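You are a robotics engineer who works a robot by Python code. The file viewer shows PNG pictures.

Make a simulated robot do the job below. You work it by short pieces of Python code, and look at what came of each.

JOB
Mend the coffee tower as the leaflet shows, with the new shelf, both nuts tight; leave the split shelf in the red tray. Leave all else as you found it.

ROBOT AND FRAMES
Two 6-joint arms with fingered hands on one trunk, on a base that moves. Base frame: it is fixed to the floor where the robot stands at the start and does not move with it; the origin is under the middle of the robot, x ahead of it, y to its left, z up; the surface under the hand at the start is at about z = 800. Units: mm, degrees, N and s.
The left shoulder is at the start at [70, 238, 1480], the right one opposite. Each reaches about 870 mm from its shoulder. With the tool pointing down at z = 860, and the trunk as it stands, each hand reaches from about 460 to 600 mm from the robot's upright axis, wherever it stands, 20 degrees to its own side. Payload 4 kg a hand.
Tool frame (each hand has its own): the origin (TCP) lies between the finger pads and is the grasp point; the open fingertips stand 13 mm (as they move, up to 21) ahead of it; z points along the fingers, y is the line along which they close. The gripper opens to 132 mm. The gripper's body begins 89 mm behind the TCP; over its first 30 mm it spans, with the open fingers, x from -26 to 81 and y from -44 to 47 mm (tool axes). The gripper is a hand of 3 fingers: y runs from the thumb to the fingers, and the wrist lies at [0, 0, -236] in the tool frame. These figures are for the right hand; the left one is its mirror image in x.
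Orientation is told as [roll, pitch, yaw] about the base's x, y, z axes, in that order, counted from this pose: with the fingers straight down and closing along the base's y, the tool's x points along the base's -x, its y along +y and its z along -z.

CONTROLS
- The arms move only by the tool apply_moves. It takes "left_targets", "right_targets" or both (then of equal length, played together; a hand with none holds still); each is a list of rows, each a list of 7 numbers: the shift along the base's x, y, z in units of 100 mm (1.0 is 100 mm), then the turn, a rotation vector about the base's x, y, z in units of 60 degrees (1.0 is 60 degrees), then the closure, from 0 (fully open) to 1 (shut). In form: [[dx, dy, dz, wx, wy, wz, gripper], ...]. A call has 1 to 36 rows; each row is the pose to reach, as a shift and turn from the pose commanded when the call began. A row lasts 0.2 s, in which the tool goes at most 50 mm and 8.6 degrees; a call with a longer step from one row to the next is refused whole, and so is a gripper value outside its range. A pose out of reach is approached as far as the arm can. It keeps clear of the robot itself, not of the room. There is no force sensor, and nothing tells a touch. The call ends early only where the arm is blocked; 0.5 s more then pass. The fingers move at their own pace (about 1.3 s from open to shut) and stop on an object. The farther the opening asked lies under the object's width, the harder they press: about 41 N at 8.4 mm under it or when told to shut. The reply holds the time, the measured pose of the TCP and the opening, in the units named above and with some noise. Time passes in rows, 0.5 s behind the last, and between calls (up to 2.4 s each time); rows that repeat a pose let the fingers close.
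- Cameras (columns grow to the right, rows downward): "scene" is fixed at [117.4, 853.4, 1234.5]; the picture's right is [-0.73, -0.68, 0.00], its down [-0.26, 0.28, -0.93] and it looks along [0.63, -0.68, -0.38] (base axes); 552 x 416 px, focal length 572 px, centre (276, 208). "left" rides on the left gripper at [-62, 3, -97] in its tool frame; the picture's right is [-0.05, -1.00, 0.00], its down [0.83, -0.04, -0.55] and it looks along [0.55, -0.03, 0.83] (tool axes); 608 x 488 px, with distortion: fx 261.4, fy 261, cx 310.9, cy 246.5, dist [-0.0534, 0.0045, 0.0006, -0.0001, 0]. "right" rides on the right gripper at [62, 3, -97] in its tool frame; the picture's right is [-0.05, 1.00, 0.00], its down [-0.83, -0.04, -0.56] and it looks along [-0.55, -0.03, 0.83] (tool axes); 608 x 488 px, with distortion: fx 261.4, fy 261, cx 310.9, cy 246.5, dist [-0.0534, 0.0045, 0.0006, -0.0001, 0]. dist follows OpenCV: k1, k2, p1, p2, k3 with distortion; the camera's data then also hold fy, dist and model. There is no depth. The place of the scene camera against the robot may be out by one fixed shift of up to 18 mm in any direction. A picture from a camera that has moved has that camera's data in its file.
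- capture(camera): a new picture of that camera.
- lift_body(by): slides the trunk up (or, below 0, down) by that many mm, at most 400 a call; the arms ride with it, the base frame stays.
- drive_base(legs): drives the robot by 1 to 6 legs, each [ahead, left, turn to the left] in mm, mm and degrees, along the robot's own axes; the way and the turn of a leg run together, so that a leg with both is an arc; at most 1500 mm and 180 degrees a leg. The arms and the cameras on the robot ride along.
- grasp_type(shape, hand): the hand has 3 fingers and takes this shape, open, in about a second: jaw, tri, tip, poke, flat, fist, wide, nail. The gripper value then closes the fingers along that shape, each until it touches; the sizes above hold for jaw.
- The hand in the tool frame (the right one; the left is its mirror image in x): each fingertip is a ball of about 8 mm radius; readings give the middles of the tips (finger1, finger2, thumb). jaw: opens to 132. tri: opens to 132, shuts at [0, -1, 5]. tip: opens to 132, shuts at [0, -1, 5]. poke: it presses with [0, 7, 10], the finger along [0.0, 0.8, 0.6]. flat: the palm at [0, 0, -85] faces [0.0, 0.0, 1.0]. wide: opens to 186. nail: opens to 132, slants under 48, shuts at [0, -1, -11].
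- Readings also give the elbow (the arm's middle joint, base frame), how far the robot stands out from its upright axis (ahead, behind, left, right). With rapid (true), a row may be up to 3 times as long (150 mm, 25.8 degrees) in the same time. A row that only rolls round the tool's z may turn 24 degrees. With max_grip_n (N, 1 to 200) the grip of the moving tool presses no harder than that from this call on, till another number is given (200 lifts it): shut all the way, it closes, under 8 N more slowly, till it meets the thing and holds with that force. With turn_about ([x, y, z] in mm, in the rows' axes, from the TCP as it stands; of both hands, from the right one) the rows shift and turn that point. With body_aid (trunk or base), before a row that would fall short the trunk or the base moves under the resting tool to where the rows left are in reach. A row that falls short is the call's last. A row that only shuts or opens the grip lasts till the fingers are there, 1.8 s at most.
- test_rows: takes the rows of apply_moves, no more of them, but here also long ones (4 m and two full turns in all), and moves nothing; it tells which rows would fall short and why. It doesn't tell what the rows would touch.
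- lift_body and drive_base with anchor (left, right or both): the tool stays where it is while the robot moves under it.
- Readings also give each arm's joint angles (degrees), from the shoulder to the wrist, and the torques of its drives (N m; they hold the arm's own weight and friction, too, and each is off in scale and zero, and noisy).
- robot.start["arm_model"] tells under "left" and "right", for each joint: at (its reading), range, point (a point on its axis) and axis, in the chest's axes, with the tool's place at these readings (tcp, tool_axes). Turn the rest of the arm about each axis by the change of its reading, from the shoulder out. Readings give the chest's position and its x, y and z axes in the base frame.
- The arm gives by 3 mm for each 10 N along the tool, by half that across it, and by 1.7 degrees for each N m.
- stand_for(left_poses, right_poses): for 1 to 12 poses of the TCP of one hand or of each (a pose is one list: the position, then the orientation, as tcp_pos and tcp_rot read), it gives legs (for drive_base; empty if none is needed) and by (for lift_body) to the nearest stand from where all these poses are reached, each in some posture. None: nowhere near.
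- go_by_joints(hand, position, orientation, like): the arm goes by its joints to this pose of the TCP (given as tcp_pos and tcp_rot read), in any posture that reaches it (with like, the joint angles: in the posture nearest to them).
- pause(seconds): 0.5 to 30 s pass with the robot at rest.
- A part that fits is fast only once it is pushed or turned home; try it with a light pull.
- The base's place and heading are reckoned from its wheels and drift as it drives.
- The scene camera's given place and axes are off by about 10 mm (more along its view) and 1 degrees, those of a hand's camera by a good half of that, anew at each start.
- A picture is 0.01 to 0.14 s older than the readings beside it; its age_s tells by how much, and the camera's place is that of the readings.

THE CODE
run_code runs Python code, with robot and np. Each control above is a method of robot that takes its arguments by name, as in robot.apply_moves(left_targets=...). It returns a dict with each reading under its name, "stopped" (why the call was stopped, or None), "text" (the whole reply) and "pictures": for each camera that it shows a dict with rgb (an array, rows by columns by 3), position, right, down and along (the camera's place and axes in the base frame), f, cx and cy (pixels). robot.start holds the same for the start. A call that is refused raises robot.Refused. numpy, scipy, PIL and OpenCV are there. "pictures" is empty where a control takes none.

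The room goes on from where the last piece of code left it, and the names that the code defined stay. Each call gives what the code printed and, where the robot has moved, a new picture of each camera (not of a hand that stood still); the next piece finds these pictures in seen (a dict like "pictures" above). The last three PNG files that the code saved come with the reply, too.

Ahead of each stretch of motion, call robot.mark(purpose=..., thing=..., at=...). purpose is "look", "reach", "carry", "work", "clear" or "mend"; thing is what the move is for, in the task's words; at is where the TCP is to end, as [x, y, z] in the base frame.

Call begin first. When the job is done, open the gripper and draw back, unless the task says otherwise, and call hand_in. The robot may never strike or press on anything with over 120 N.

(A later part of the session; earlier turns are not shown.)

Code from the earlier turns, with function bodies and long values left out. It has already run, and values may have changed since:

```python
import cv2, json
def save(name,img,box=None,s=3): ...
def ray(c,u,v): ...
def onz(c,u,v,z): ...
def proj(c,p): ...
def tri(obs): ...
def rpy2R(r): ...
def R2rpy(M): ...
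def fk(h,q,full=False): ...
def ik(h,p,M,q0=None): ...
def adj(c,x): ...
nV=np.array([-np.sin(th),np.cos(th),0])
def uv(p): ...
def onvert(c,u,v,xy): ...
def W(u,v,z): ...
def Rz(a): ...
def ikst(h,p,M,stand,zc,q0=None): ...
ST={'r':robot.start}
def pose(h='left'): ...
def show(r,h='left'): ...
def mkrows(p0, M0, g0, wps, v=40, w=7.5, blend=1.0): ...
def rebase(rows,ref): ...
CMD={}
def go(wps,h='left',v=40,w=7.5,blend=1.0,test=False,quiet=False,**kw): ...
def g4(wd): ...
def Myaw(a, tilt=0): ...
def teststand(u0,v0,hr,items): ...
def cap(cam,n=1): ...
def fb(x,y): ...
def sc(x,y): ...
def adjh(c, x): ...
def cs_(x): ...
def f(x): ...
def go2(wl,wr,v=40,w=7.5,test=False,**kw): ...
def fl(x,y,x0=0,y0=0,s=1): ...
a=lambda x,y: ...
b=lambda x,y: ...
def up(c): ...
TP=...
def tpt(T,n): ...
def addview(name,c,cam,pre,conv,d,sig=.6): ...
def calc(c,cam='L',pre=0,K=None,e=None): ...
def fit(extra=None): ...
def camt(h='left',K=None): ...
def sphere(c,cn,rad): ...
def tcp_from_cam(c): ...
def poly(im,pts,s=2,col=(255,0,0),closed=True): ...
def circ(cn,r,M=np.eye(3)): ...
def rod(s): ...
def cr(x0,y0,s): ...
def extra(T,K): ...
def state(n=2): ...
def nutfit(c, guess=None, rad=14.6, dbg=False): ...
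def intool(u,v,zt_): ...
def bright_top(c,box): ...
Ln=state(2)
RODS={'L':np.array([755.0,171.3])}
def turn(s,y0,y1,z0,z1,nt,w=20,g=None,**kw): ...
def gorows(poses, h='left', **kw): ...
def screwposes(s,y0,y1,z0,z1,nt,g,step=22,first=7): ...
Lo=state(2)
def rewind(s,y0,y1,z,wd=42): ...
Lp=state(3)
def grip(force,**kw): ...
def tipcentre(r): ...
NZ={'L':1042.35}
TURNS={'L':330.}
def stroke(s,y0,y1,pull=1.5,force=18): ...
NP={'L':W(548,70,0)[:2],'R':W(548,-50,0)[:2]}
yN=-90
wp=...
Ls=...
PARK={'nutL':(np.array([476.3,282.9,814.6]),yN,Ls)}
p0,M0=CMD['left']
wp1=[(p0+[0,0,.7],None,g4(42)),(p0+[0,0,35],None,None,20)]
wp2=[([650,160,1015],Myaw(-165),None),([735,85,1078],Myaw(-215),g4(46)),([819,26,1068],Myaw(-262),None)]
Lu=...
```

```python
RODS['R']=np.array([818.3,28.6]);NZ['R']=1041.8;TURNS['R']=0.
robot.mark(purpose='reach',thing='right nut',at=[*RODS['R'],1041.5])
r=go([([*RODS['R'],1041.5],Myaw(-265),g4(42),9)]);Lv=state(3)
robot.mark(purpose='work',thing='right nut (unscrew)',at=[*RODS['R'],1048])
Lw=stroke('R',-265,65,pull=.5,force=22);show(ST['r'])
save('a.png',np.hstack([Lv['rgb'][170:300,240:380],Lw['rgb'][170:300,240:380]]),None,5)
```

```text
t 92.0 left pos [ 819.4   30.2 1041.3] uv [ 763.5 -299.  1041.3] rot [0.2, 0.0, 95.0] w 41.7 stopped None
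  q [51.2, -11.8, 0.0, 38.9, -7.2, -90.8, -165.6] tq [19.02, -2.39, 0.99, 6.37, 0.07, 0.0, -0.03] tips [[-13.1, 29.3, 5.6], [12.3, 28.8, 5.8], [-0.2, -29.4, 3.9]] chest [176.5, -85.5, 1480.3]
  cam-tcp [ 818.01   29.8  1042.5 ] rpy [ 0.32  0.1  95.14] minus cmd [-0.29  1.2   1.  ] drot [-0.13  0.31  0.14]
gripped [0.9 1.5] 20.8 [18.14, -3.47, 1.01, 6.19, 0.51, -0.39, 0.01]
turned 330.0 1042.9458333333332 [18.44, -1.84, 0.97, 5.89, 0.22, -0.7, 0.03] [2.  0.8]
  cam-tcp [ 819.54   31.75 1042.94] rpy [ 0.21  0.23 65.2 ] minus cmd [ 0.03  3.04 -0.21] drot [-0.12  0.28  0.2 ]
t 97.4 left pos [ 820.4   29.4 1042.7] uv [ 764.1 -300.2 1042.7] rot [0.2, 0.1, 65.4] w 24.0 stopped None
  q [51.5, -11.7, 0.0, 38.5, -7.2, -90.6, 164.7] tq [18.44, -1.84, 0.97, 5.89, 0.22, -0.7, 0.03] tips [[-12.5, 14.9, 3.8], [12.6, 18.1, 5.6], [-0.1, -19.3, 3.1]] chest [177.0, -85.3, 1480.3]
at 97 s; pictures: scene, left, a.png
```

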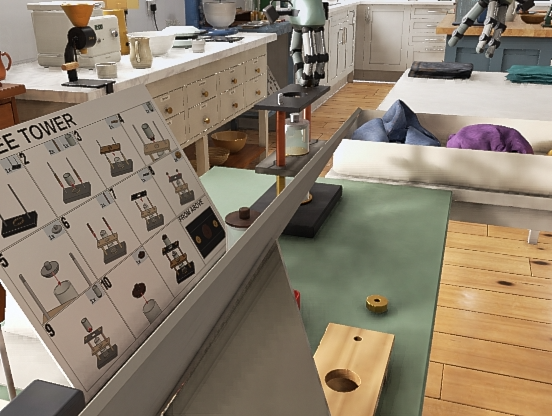

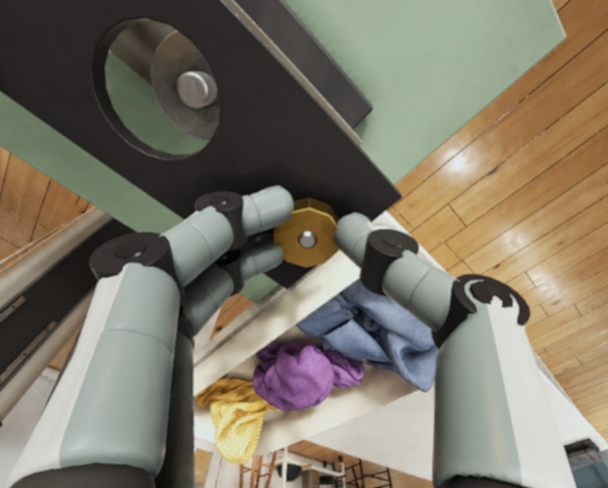

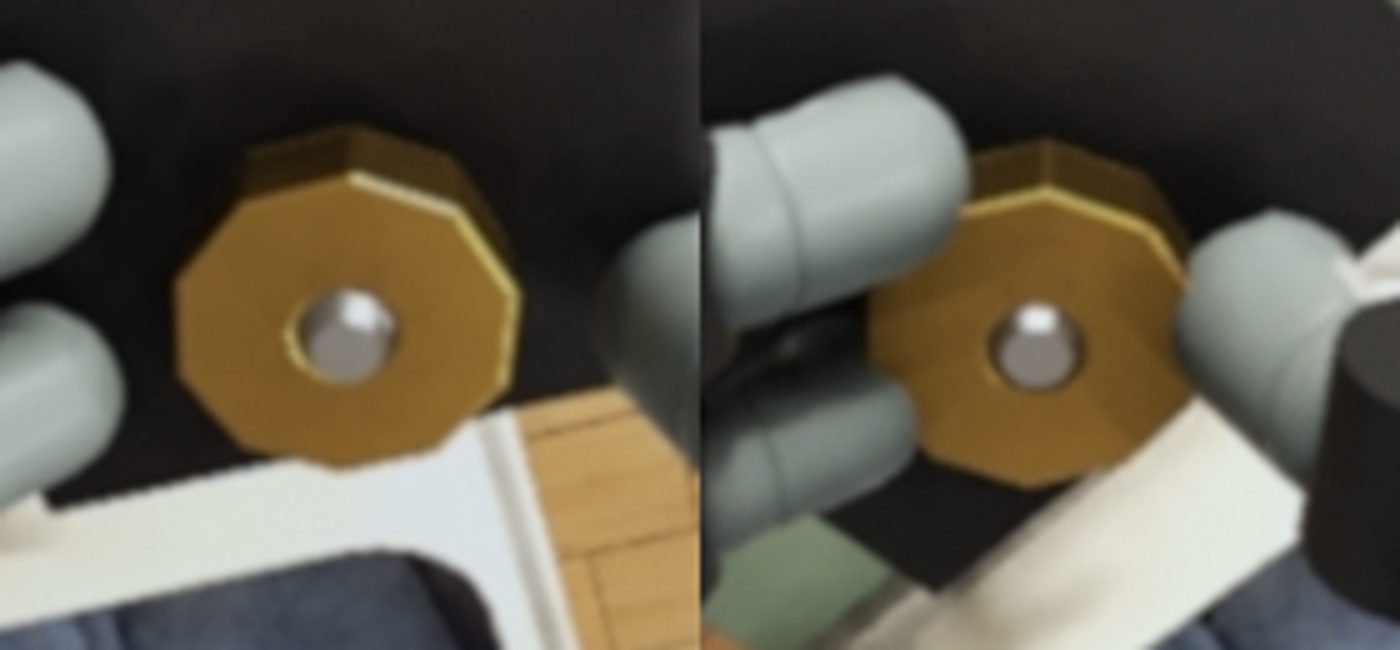

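```python
RODS['R']=np.array([818.0,28.2]);ims=[];y1=65
for k in range(3):
    rewind('R',y1,-267,NZ['R']-.3);y1=68
    c=stroke('R',-267,68,pull=.8);ims.append(c['rgb'][170:300,240:380])
rewind('R',68,-215,NZ['R']-.3)
c=stroke('R',-215,-60,pull=3.5);ims.append(c['rgb'][170:300,240:380]);show(ST['r'])
save('a.png',np.hstack(ims),None,2.7)
```

```text
gripped [ 0.7 -0.4] 20.3 [19.53, -1.89, 0.75, 7.73, -0.02, 0.33, 0.01]
turned 665.0 1044.1090277777776 [20.72, -0.53, 0.78, 7.6, -0.22, 0.48, 0.02] [ 0.5 -0.5]
  cam-tcp [ 818.     30.37 1045.32] rpy [ 0.46  0.4  68.22] minus cmd [0.09 1.6  0.71] drot [-0.2   0.58  0.22]
gripped [ 4.8 -1. ] 24.3 [19.0, -2.35, 0.84, 6.46, 0.08, 0.25, 0.01]
turned 1000.0 1045.272222222222 [20.24, 0.2, 1.11, 8.02, -0.49, -0.08, 0.02] [ 2.8 -0.3]
  cam-tcp [ 817.72   30.4  1044.27] rpy [ 0.45  0.36 68.29] minus cmd [-0.38  0.09 -1.5 ] drot [-0.17  0.55  0.29]
gripped [ 0.9 -1.6] 22.6 [19.75, -2.45, 0.93, 6.75, -0.03, 0.42, -0.01]
turned 1335.0 1046.4354166666662 [21.15, -1.84, 0.98, 7.51, -0.29, -0.12, 0.05] [ 0.1 -0.7]
  cam-tcp [ 817.72   29.41 1044.47] rpy [ 0.48  0.36 68.05] minus cmd [ 0.51  0.21 -2.46] drot [-0.16  0.58  0.05]
gripped [ 0.5 -1.2] 20.7 [20.11, -0.54, 1.03, 7.24, -0.42, 0.2, -0.02]
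turned 1490.0 1046.9736111111106 [18.57, -2.18, 0.92, 7.11, -0.11, 0.07, -0.04] [-0.4 -1.5]
  cam-tcp [ 821.22   30.   1050.74] rpy [  0.08   0.23 -59.67] minus cmd [2.29 1.7  0.57] drot [0.23 0.05 0.33]
t 136.1 left pos [ 819.4   28.4 1049.3] uv [ 762.8 -300.7 1049.3] rot [0.1, 0.1, -59.7] w 21.8 stopped None
  q [51.0, -12.1, 0.0, 40.8, -7.7, -92.2, 39.7] tq [18.57, -2.18, 0.92, 7.11, -0.11, 0.07, -0.04] tips [[-12.3, 15.0, 4.6], [12.1, 14.5, 5.0], [-0.5, -21.9, 2.9]] chest [176.4, -86.8, 1478.5]
at 136 s; pictures: scene, left, a.png
```

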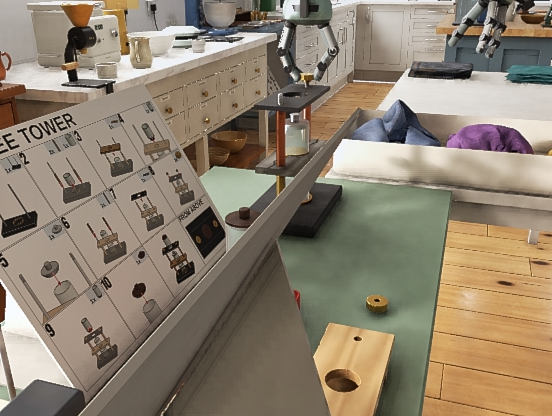

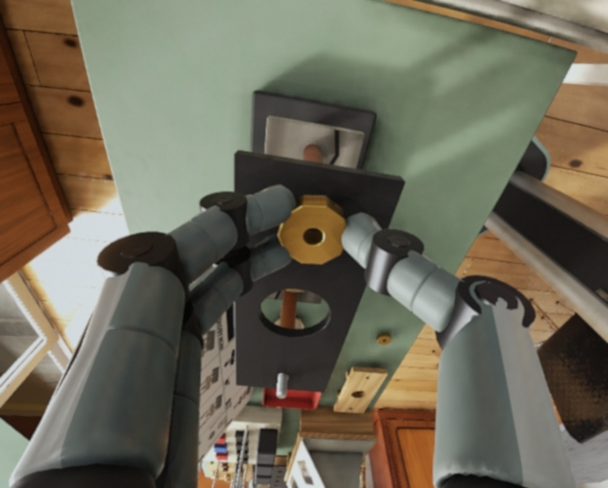

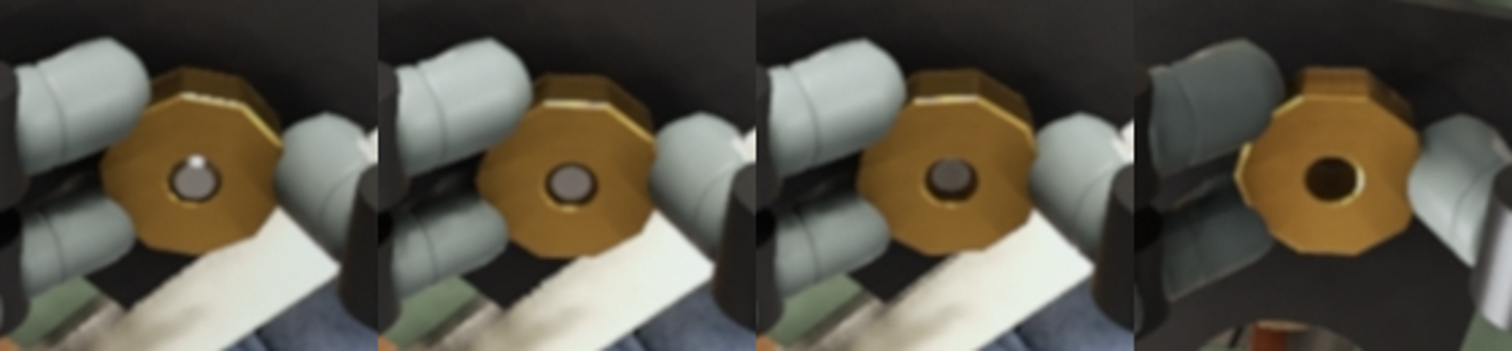

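```python
p0,M0=CMD['left'];yS=23.9-90;pn=np.array([522.3,173.2])
wp=[([*p0[:2],1067],None,None,8),([712,92,1062],Myaw(yS),None),([615,150,975],None,None),([*pn,860],None,None),([*pn,824],None,None,15),([*pn,814.0],None,None,4)]
if go(wp,test=True):
    robot.mark(purpose='carry',thing='right nut',at=[*pn,814])
    r=go(wp);Lx=state(2);Sx=cap('scene',3)
    save('b.png',Sx['rgb'],(290,200,450,360),5)
```

```text
20 every row is in reach
left fingertips at the last pose, as now bent (base frame): [[542.0, 169.0, 809.0], [532.0, 190.0, 809.0], [504.0, 165.0, 811.0]]
t 140.6 left pos [523.2 175.6 813.3] uv [549.8 -47.6 813.3] rot [-0.1, 0.2, -66.0] w 20.5 stopped None
  q [-8.8, 3.5, 0.0, 84.4, 3.4, -75.7, 23.9] tq [6.73, 2.13, 0.83, 5.83, 0.01, 0.07, -0.01] tips [[-11.9, 13.9, 5.0], [12.1, 14.5, 5.0], [-0.1, -21.8, 4.0]] chest [173.5, -85.5, 1479.0]
  cam-tcp [521.98 174.96 814.23] rpy [ -0.09   0.3  -66.08] minus cmd [-0.32  1.76  0.23] drot [0.24 0.2  0.02]
at 141 s; pictures: scene, left, b.png
```

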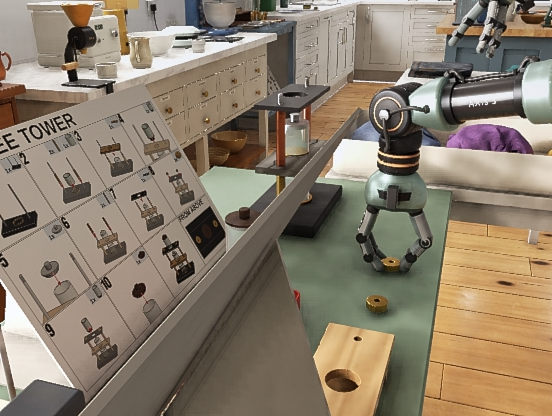

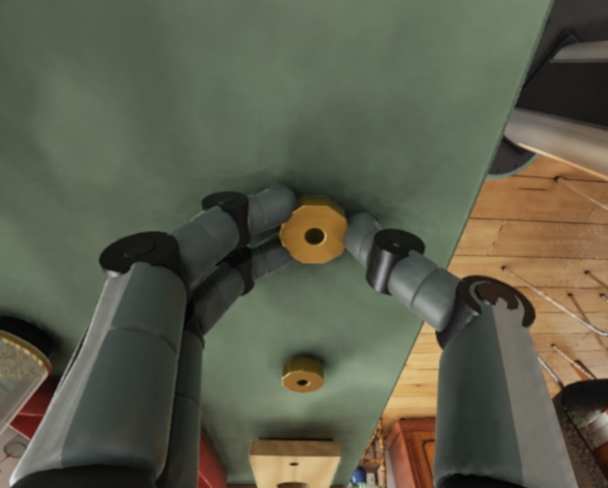

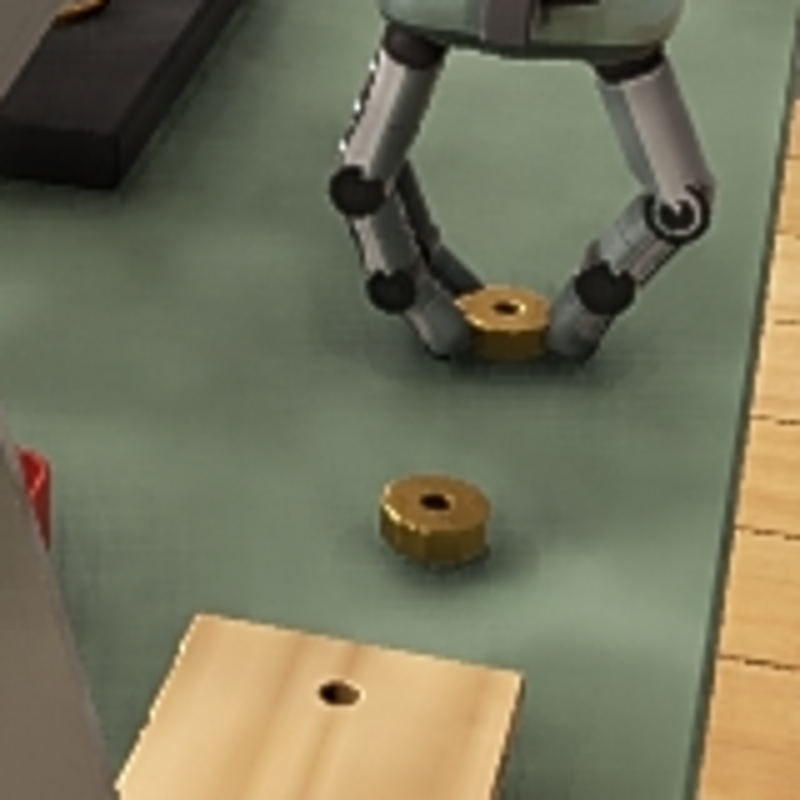

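```python
PARK['nutR']=(np.array([522.3,173.6,814.3]),yS,Lx)
p0,M0=CMD['left'];CEN=np.array([786.4,100.0]);yS=23.9-90
wp1=[(p0+[0,0,.5],None,g4(42)),(p0+[0,0,35],None,None,20)]
wp2=[([615,150,985],None,g4(70)),([705,110,1062],None,g4(95)),([*CEN,1066],None,g4(102))]
if go(wp1+wp2,test=True):
    robot.mark(purpose='clear',thing='right nut',at=list(p0+[0,0,35]))
    go(wp1,quiet=True,blend=.5);Ly=cap('left',2)
    robot.mark(purpose='reach',thing='top plate',at=[*CEN,1026])
    r=go(wp2);Lz=state(3)
    save('a.png',Lz['rgb'],(150,0,500,400),3.5)
```

```text
15 every row is in reach
left fingertips at the last pose, as now bent (base frame): [[805.0, 95.0, 1061.0], [796.0, 117.0, 1061.0], [767.0, 91.0, 1062.0]]
t 146.6 left pos [ 789.3   99.5 1065.8] uv [ 763.5 -223.5 1065.8] rot [0.1, 0.2, -65.9] w 101.3 stopped None
  q [40.7, -6.0, 0.0, 63.1, -4.9, -103.7, 27.0] tq [17.78, -0.63, 0.93, 6.43, 0.19, 0.04, -0.05] tips [[-12.0, 57.7, 5.8], [12.4, 58.4, 6.4], [-0.1, -60.2, 4.2]] chest [175.7, -86.5, 1479.8]
  cam-tcp [ 788.75   99.22 1066.2 ] rpy [  0.14   0.19 -66.02] minus cmd [ 2.35 -0.78  0.2 ] drot [ 0.23 -0.05  0.08]
at 147 s; pictures: scene, left, a.png
```

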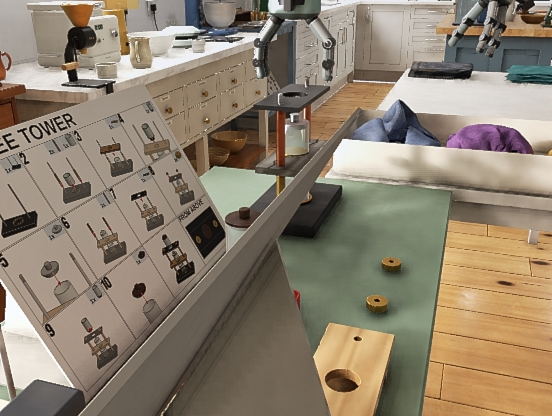

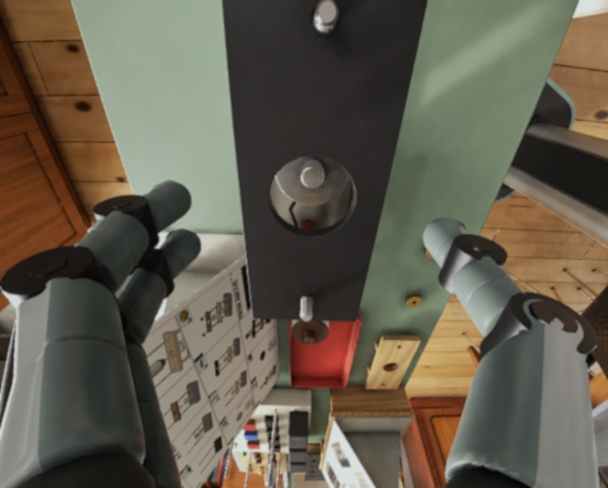

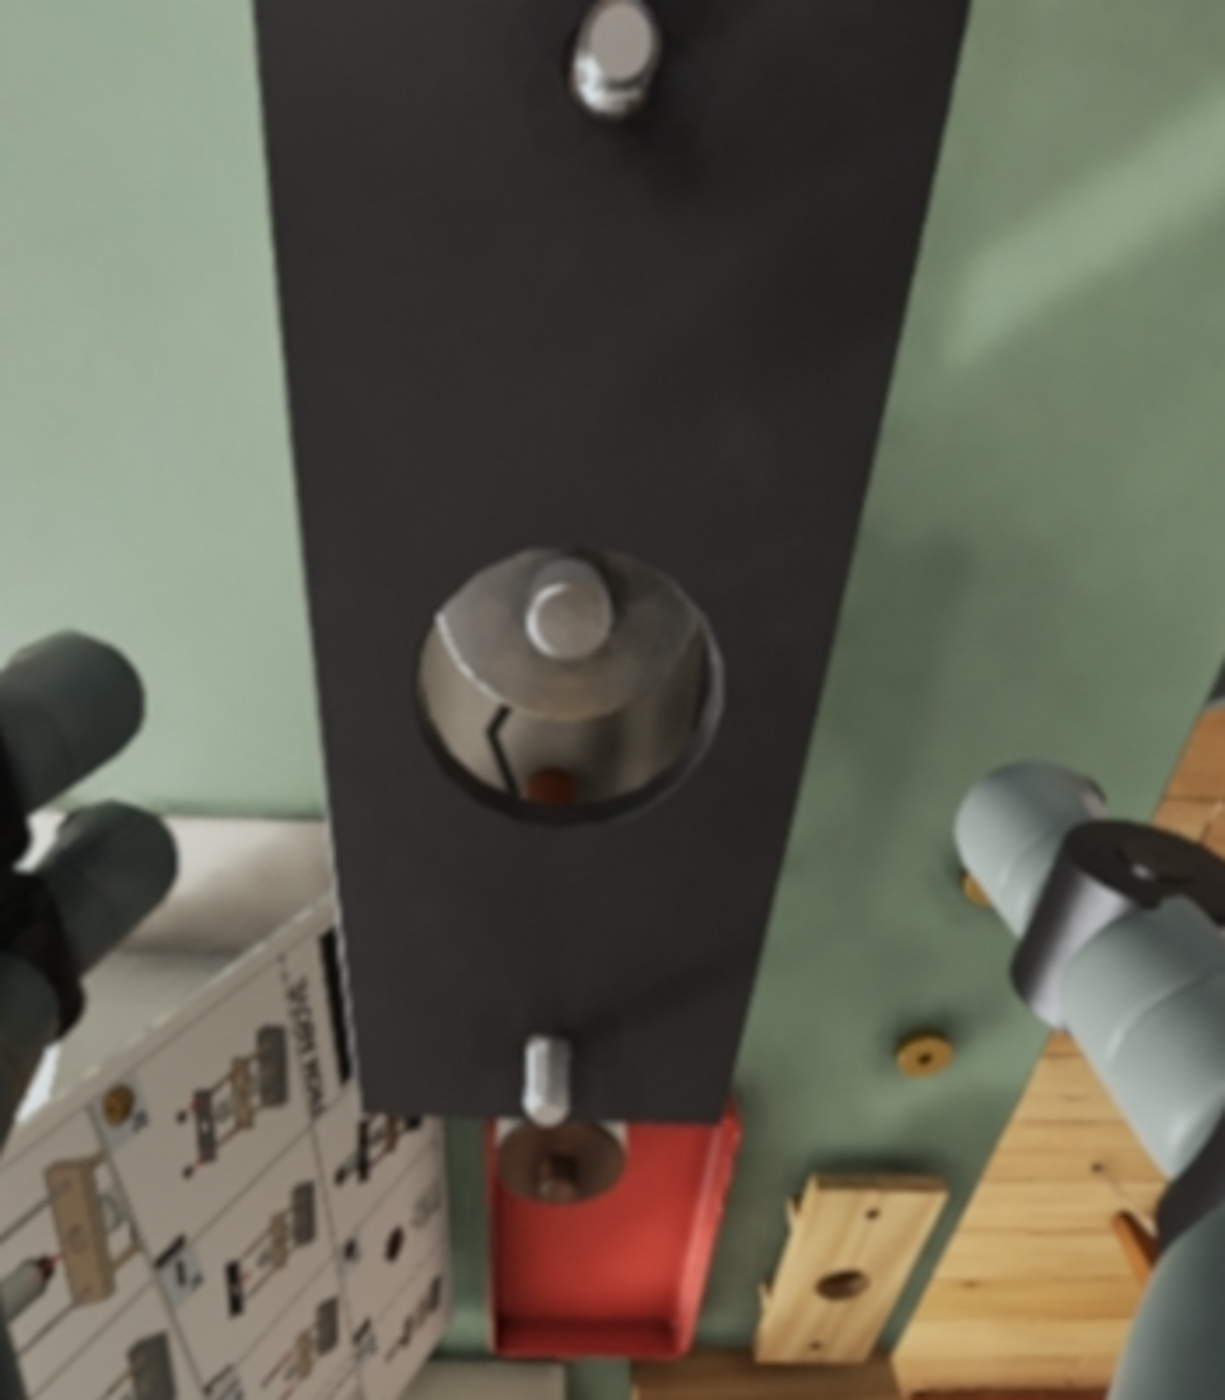

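```python
addview('Lz',Lz,'L',0,cr(150,0,3.5),dict(zr_R=(622,39),zr_L=(546,1107),p_FL=(364,1113),p_NL=(724,1122)))
addview('Lv',Lv,'L',0,cr(240,170,5),dict(zn_R=(347,327),zr_R=(346,347)))
addview('Lw',Lw,'L',0,cr(240,170,5),dict(zr_R=(1037-700,357)))
fit(extra);print(rod('L'),rod('R'))
c=calc(Lz);p,M=tcp_from_cam(Lz);cv_z=cr(150,0,3.5)
for n,x,z in [('rR',(622,39),TP['zr']),('rL',(546,1107),TP['zr']),('FL',(364,1113),TP['zp']),('NL',(724,1122),TP['zp']),('F0',(254,0),TP['zp']),('N0',(970,0),TP['zp']),('h',(416,690),TP['zp']),('h',(725,685),TP['zp']),('h',(570,545),TP['zp']),('h',(570,826),TP['zp'])]:
    q=onz(c,*cv_z(*x),z);print(n,q,M.T@(q-p))
```

```text
Lc rms 0.57 e [ 0.1  0.1 -0.3  0.1  0.  -0. ] [('s_FR', array([1.4, 0.3]))]
Rc rms 0.39 e [-0.  -0.1 -0.2 -0.1  0.  -0. ] [('b_NR', array([ 1.5, -0. ]))]
Lb rms 0.6 e [ 0.  -0.1  0.2 -0.  -0.1 -0.1] [('s_NL', array([-0.4, -1.7])), ('b_FL', array([0. , 1.5]))]
Rb rms 0.46 e [-0.   0.1  0.1  0.1 -0.   0. ] []
Sa rms 0.27 e [-0.  0. -0.  0.  0.  0.] []
Ld rms 0.61 e [-0.4  0.2  0.1  0.   0.   0. ] [('p_FR', array([1.4, 0.1]))]
Lj rms 0.3 e [ 0.1 -0.2  0.3 -0.  -0.   0. ] []
Le rms 0.39 e [ 0.3 -0.2 -0.1 -0.   0.  -0. ] []
Lk rms 0.97 e [-0.6 -0.8  0.8 -0.   0.1  0.2] [('p_FR', array([1.4, 0.5])), ('b_FL', array([-0.3, -1.9])), ('zn_L', array([-0.4,  1.7])), ('zr_L', array([0.2, 1.4]))]
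Lu rms 0.53 e [-0.1 -1.   0.3 -0.   0.   0. ] []
Ln rms 0.88 e [ 0.3  0.  -0.1  0.  -0.  -0.1] [('p_FL', array([-2. ,  0.1]))]
Lp rms 0.25 e [ 0.3  0.8 -0.2  0.  -0.   0. ] []
Lo rms 0.27 e [-0.2  0.9 -0.3  0.   0.  -0. ] []
Lz rms 0.42 e [-0.3  0.4  0.2  0.   0.   0. ] []
Lv rms 0.29 e [-0.1  0.2 -0.1  0.   0.  -0. ] []
Lw rms 0.26 e [ 0.5 -0.6  0.1 -0.  -0.   0. ] []
{'cx': (786.2, 0.3), 'cy': (99.7, 0.3), 'yaw': (23.9, 0.1), 'zt': (801.4, 1.2), 'zb': (820.8, 1.4), 'bw': (68.5, 0.4), 'bl': (108.2, 0.5), 'zs': (916.0, 1.4), 'sw': (39.4, 0.3), 'sl': (100.3, 0.5), 'zp': (1025.2, 1.5), 'pw': (39.5, 0.2), 'pl': (99.7, 0.4), 'rs': (78.1, 0.3), 'zn': (1038.7, 1.6), 'zr': (1041.3, 1.6), 'zk': (1129.0, 1.8), 'zl': (1114.4, 1.9), 'zj': (1028.9, 1.7), 'zc': (920.6, 1.5), 'zg': (827.1, 1.8)}
{'L': array([-0.49,  1.13,  6.14, -0.5 ,  0.35,  0.14]), 'R': array([ 5.25, -2.82, 17.04,  0.32,  0.16,  0.09]), 'S': array([ -5.65,   5.46, -15.37,  -0.73,  -0.33,   0.39]), 'odo': array([ 0.12,  0.38, -0.04])} sdL [0.32 1.02 1.71 0.1  0.11 0.12]
[754.6 171.1] [817.8  28.3]
rR [ 818.1   27.9 1041.3] [-77.2  -2.2  24.6]
rL [ 755.9  170.  1041.3] [78.  -1.3 25.2]
FL [ 782.3  206.6 1025.2] [100.6  37.7  41.4]
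NL [ 710.6  173.7 1025.2] [ 99.7 -41.2  41.2]
F0 [ 856.7   40.3 1025.2] [-81.6  38.1  40.8]
N0 [ 786.     3.8 1025.2] [-86.2 -41.4  40.6]
h [ 809.   109.3 1025.2] [ 0.9 22.5 41. ]
h [ 766.3   86.7 1025.2] [ -2.4 -25.7  40.9]
h [ 797.7   78.5 1025.2] [-22.7  -0.3  40.9]
h [ 776.   120.8 1025.2] [24.8 -3.  41. ]
at 147 s; pictures: none, as the robot has not moved
```

```python
pc=np.array([785.8,99.8])
r=go([([*pc,1025.5],None,g4(96),15)],quiet=True)
r=go([(None,None,g4(86)),(None,None,1.0)],max_grip_n=25,blend=.5);LA=state(3);SA=cap('scene',3)
robot.mark(purpose='carry',thing='top plate',at=[*W(548,10,822)])
r=go([([*pc,1052],None,None,6)]);LB=state(3);SB=cap('scene',3)
save('a.png',np.hstack([LA['rgb'][0:400,150:500],LB['rgb'][0:400,150:500]]),None,2.2)
save('b.png',np.hstack([SA['rgb'][60:130,245:340],SB['rgb'][60:130,245:340]]),None,8)
```

```text
t 150.6 left pos [ 787.   101.  1025.7] uv [ 762.  -221.2 1025.7] rot [0.1, 0.1, -65.9] w 74.1 stopped None
  q [39.1, -5.6, 0.0, 58.5, -4.5, -97.5, 27.2] tq [17.28, -0.74, 1.07, 6.73, 0.09, -0.08, -0.05] tips [[-11.7, 43.9, 4.2], [11.3, 44.2, 4.8], [0.2, -47.5, 4.0]] chest [176.0, -86.5, 1479.8]
  cam-tcp [ 786.48  100.89 1025.08] rpy [  0.1    0.17 -66.1 ] minus cmd [ 0.68  1.09 -0.42] drot [ 0.19 -0.02 -0.  ]
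t 152.2 left pos [ 787.2  100.2 1051.6] uv [ 761.9 -222.  1051.6] rot [0.2, 0.1, -65.9] w 74.1 stopped None
  q [39.4, -5.9, 0.0, 62.6, -4.8, -101.9, 26.9] tq [18.31, -1.44, 0.95, 6.95, 0.04, -0.08, 0.01] tips [[-11.7, 43.9, 4.2], [11.3, 44.2, 4.8], [0.2, -47.5, 4.0]] chest [176.0, -86.5, 1479.8]
  cam-tcp [ 785.72   99.95 1052.48] rpy [  0.18   0.27 -65.99] minus cmd [-0.08  0.15  0.48] drot [ 0.32 -0.05  0.11]
at 152 s; pictures: scene, left, a.png, b.png
```

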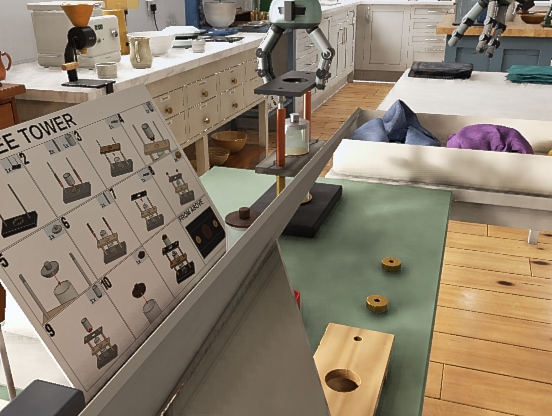

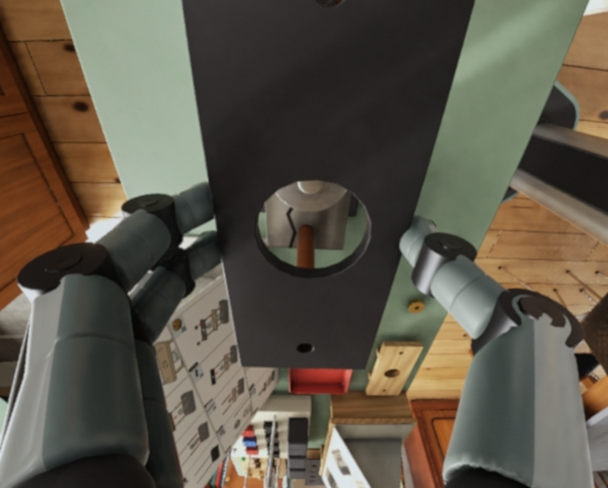

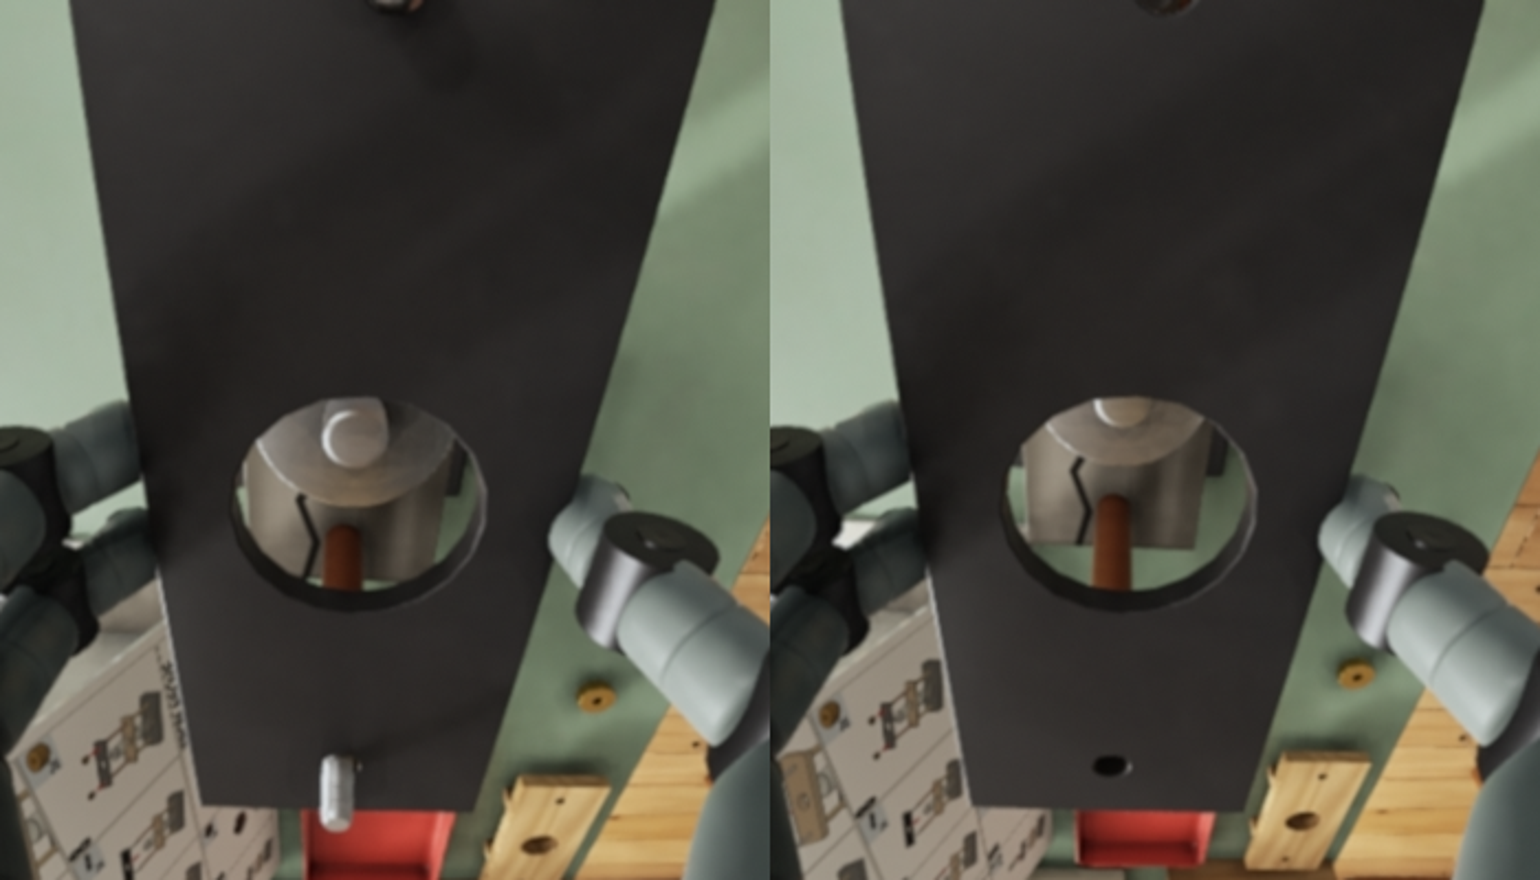

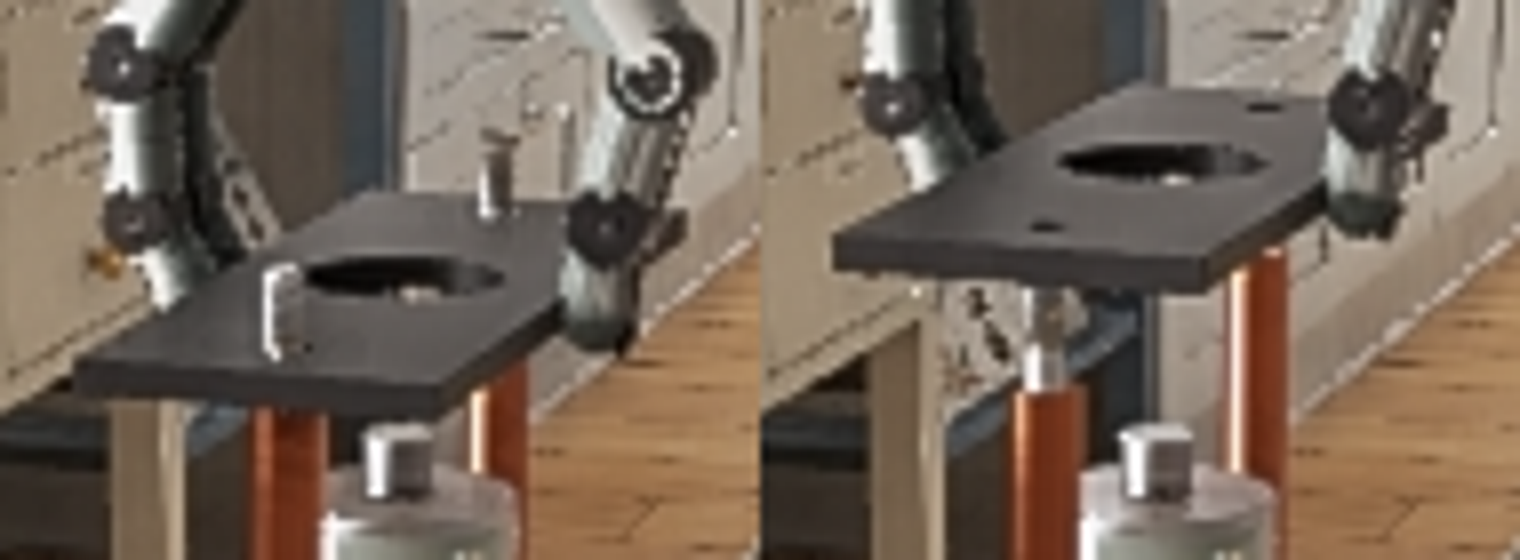

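```python
PLATE=dict(cmd=np.array([*pc,1025.5]),down=LA,up=LB)
pp=W(550,10.5,0)[:2]
wp=[([*pc,1060],None,None,10),([700,115,1062],None,None),([595,190,980],None,None),([*pp,865],None,None),([*pp,832],None,None,15),([*pp,820.3],None,None,4)]
if go(wp,test=True):
    r=go(wp);LC=state(2);SC=cap('scene',3)
    save('b.png',SC['rgb'],(290,200,450,360),5)
```

```text
18 every row is in reach
left fingertips at the last pose, as now bent (base frame): [[546.0, 236.0, 815.0], [536.0, 258.0, 815.0], [458.0, 210.0, 816.0]]
t 156.1 left pos [500.5 229.9 820.4] uv [550.7  11.3 820.4] rot [0.1, 0.1, -65.9] w 74.0 stopped None
  q [-13.1, 12.5, 0.0, 88.1, 12.5, -74.9, 23.8] tq [5.85, 2.56, 0.9, 6.28, 0.26, 0.15, -0.04] tips [[-11.7, 43.9, 4.2], [11.3, 44.2, 4.8], [0.3, -45.9, 4.2]] chest [174.0, -85.8, 1479.7]
  cam-tcp [500.91 230.22 820.64] rpy [  0.24   0.23 -65.95] minus cmd [0.71 1.28 0.34] drot [ 0.31 -0.13  0.15]
at 156 s; pictures: scene, left, b.png
```

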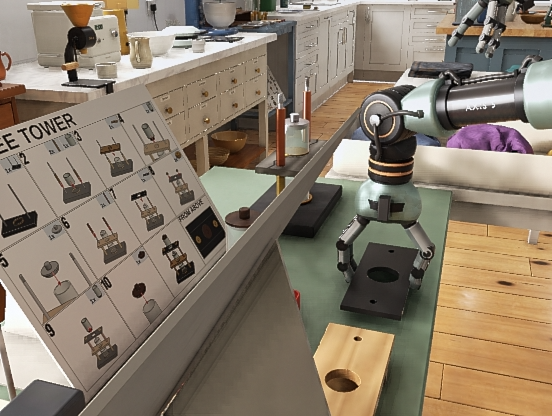

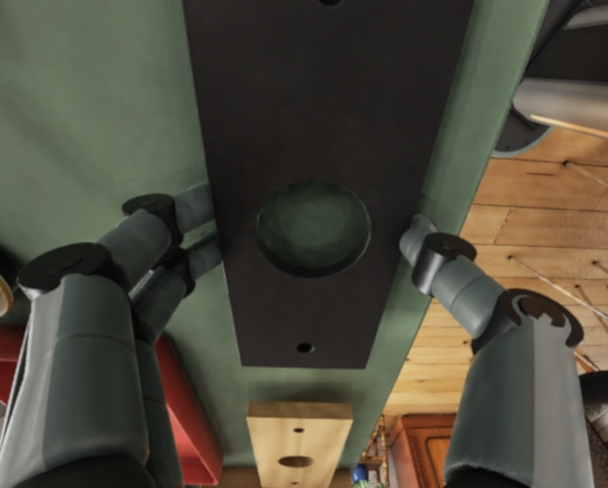

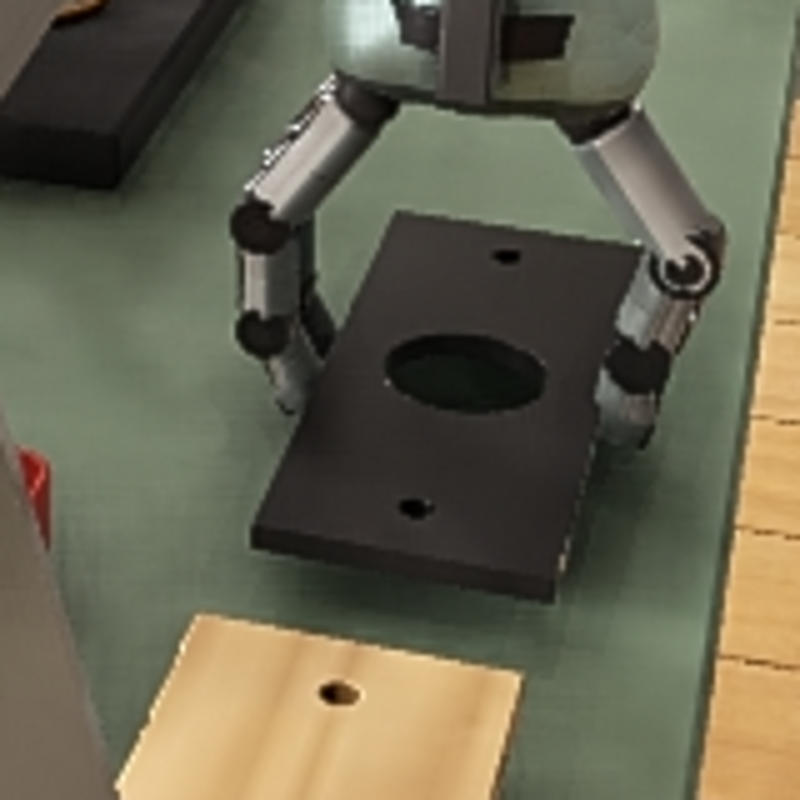

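```python
r=gorows([(np.r_[pp,818.8],Myaw(yS),1.0)]);show(r);LD=state(2)
def imshift(a,b,box):
    x0,y0,x1,y1=box;f=lambda c:cv2.cvtColor(c['rgb'][y0:y1,x0:x1],cv2.COLOR_RGB2GRAY).astype(np.float32)
    w=np.eye(2,3,dtype=np.float32);_,w=cv2.findTransformECC(f(a),f(b),w,cv2.MOTION_TRANSLATION);return w[:,2].round(2).tolist()
print(imshift(LC,LD,(240,380,360,480)),imshift(LC,LD,(230,330,380,375)),imshift(LB,LD,(285,335,330,360)))
```

```text
t 156.5 left pos [500.4 229.8 820.2] uv [550.5  11.2 820.2] rot [0.1, 0.1, -65.9] w 73.9 stopped None
  q [-13.0, 12.5, 0.0, 88.0, 12.5, -74.8, 23.8] tq [4.92, 3.32, 1.0, 5.17, 0.32, 0.11, -0.03] tips [[-11.7, 43.9, 4.2], [11.3, 44.2, 4.8], [0.3, -45.9, 4.2]] chest [173.7, -85.9, 1479.7]
  cam-tcp [500.85 230.17 820.4 ] rpy [  0.25   0.2  -65.96] minus cmd [0.65 1.23 1.6 ] drot [ 0.28 -0.14  0.14]
[-0.029999999329447746, 0.6700000166893005] [-0.019999999552965164, 0.07000000029802322] [-0.3700000047683716, -0.20000000298023224]
at 156 s; pictures: scene
```

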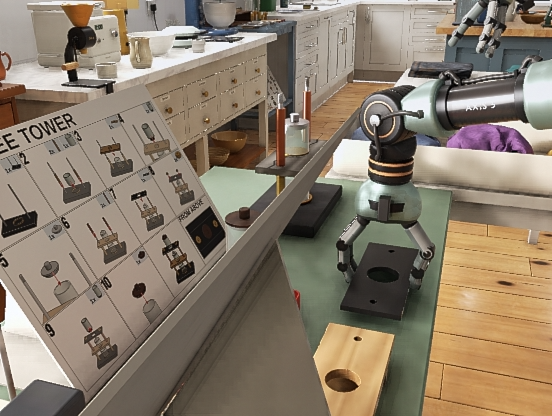

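```python
PARK['plate']=(np.r_[pp,820.0],yS,LD)
rl=np.array([754.6,171.1]);rr=np.array([817.8,28.5]);SP={'L':W(640,-8,0)[:2],'R':W(640,-80,0)[:2]}
wp1=[(np.r_[pp,819.8],None,g4(84)),(np.r_[pp,820],None,g4(98)),(np.r_[pp,860],None,None,20)]
wp2=[([600,215,985],None,g4(70)),([700,185,1062],None,g4(50)),([*rl,1072],None,g4(44))]
outL=[([*rl,968],None,None),([*rl,1099],None,None),([*(rl+22*nV[:2]),1098],Myaw(yS),None),([715,215,1050],None,None),([640,235,970],None,None),([*SP['L'],900],None,None)]
if go(wp1+wp2+outL,test=True):
    robot.mark(purpose='clear',thing='top plate',at=[*pp,860])
    go(wp1,quiet=True,blend=.5);LE=cap('left',2)
    robot.mark(purpose='reach',thing='left copper spacer',at=[*rl,968])
    r=go(wp2);LF=state(3);SF=cap('scene',4);RF=cap('right',4)
    save('a.png',LF['rgb'],(230,120,400,290),6)
    save('b.png',SF['rgb'],(240,60,420,330),4)
```

```text
30 every row is in reach
left fingertips at the last pose, as now bent (base frame): [[636.0, 255.0, 895.0], [626.0, 277.0, 895.0], [549.0, 229.0, 896.0]]
t 162.5 left pos [ 756.6  171.8 1071.9] uv [ 762.4 -144.1 1071.9] rot [0.0, 0.2, -65.9] w 39.7 stopped None
  q [34.0, 2.8, 0.0, 76.0, 2.3, -109.9, 23.4] tq [16.04, 1.29, 0.88, 6.77, 0.19, 0.08, 0.0] tips [[-12.0, 25.5, 4.2], [11.8, 26.1, 4.2], [0.1, -26.4, 3.3]] chest [175.6, -86.0, 1479.7]
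  cam-tcp [ 755.56  172.1  1073.46] rpy [  0.11   0.34 -65.98] minus cmd [0.96 1.   1.46] drot [0.35 0.04 0.12]
at 162 s; pictures: scene, left, a.png, b.png
```

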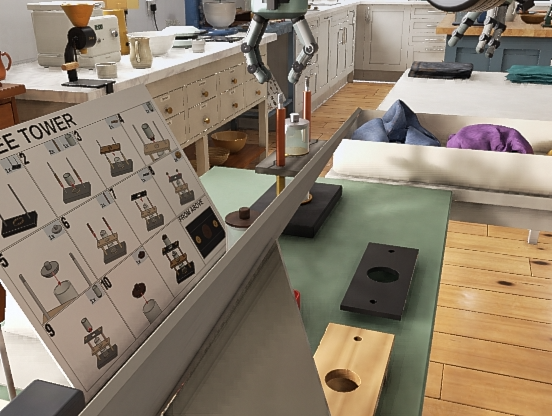

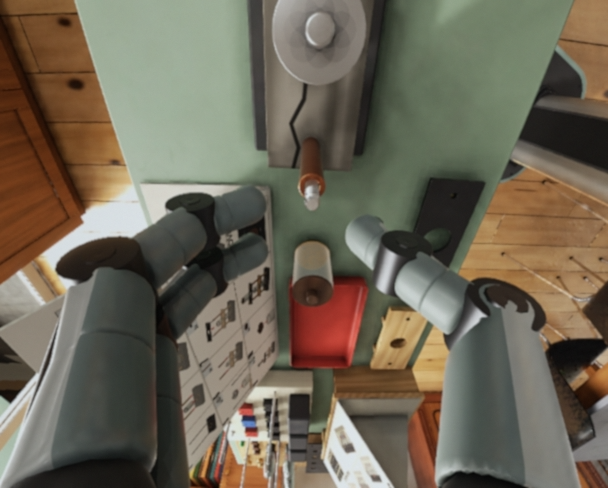

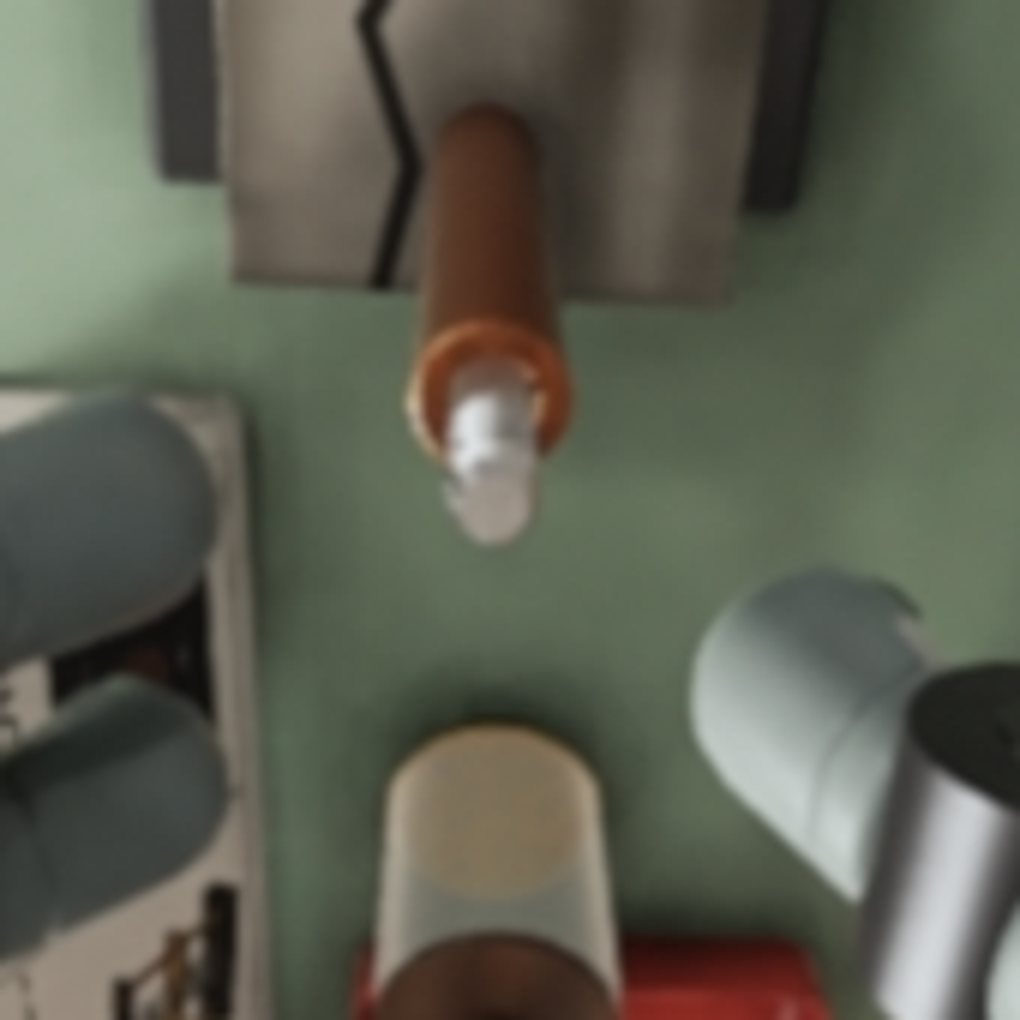

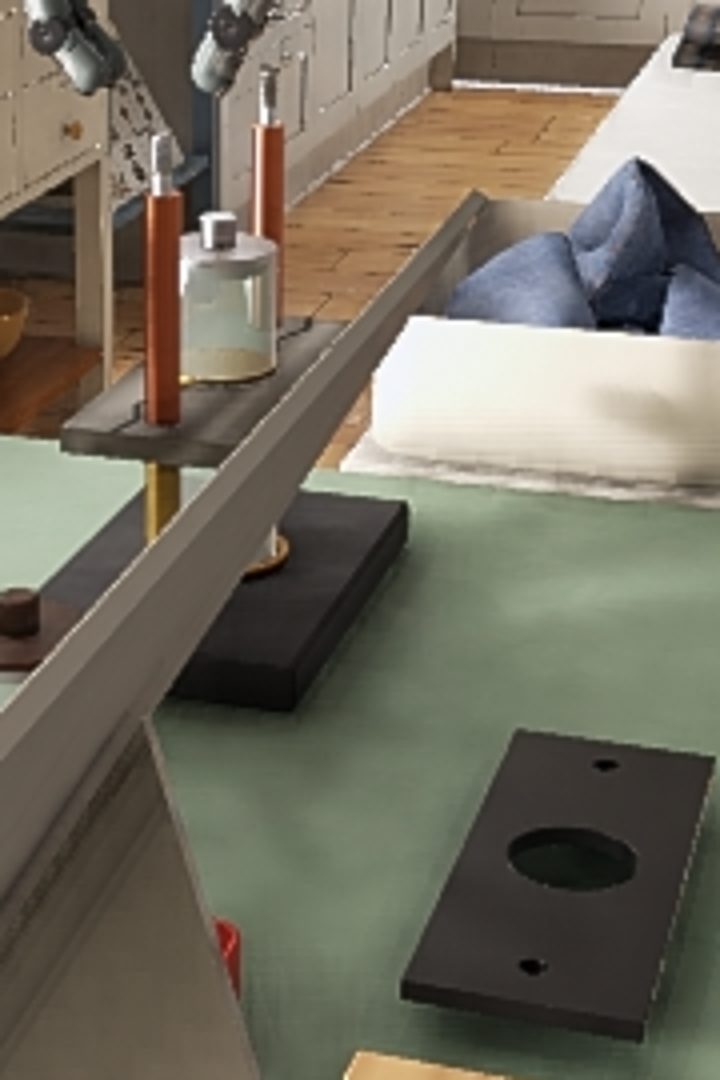

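```python
cvF=cr(230,120,6);c=calc(LF);p,M=tcp_from_cam(LF)
for n,x,z in [('tip',(494,509),TP['zr']),('sp',(490,397),1019)]:
    q=onz(c,*cvF(*x),z);print(n,q,M.T@(q-p))
gl=np.array([753.8,170.6])
r=go([([*gl,968],None,g4(40),25)],quiet=True)
LG=state(2)
r=go([(None,None,g4(24)),(None,None,1.0)],max_grip_n=10,blend=.5);LH=state(2)
print(tipcentre(r))
save('a.png',np.hstack([LG['rgb'][130:400,220:400],LH['rgb'][130:400,220:400]]),None,4)
```

```text
tip [ 754.3  172.  1041.3] [ 0.2 -1.2 32.2]
sp [ 755.2  170.7 1019. ] [-1.4 -1.  54.5]
  cam-tcp [754.44 170.96 968.02] rpy [  0.16   0.21 -65.99] minus cmd [0.64 0.36 0.02] drot [ 0.26 -0.06  0.11]
t 167.3 left pos [753.9 170.5 967.6] uv [ 759.4 -144.3  967.6] rot [0.0, 0.1, -65.9] w 10.4 stopped None
  q [31.2, 2.4, 0.0, 61.2, 1.9, -92.3, 23.1] tq [17.41, 1.36, 0.97, 7.65, -0.06, 0.41, 0.01] tips [[-11.9, 11.5, 5.1], [12.3, 7.8, 2.4], [-0.7, -11.9, 3.5]] chest [175.3, -86.0, 1479.7]
  cam-tcp [753.92 171.26 967.27] rpy [ -0.04   0.16 -66.05] minus cmd [ 0.12  0.66 -0.73] drot [0.13 0.1  0.05]
(array([-0.9,  2.4]), np.float64(14.280594900102438))
at 167 s; pictures: scene, left, a.png
```

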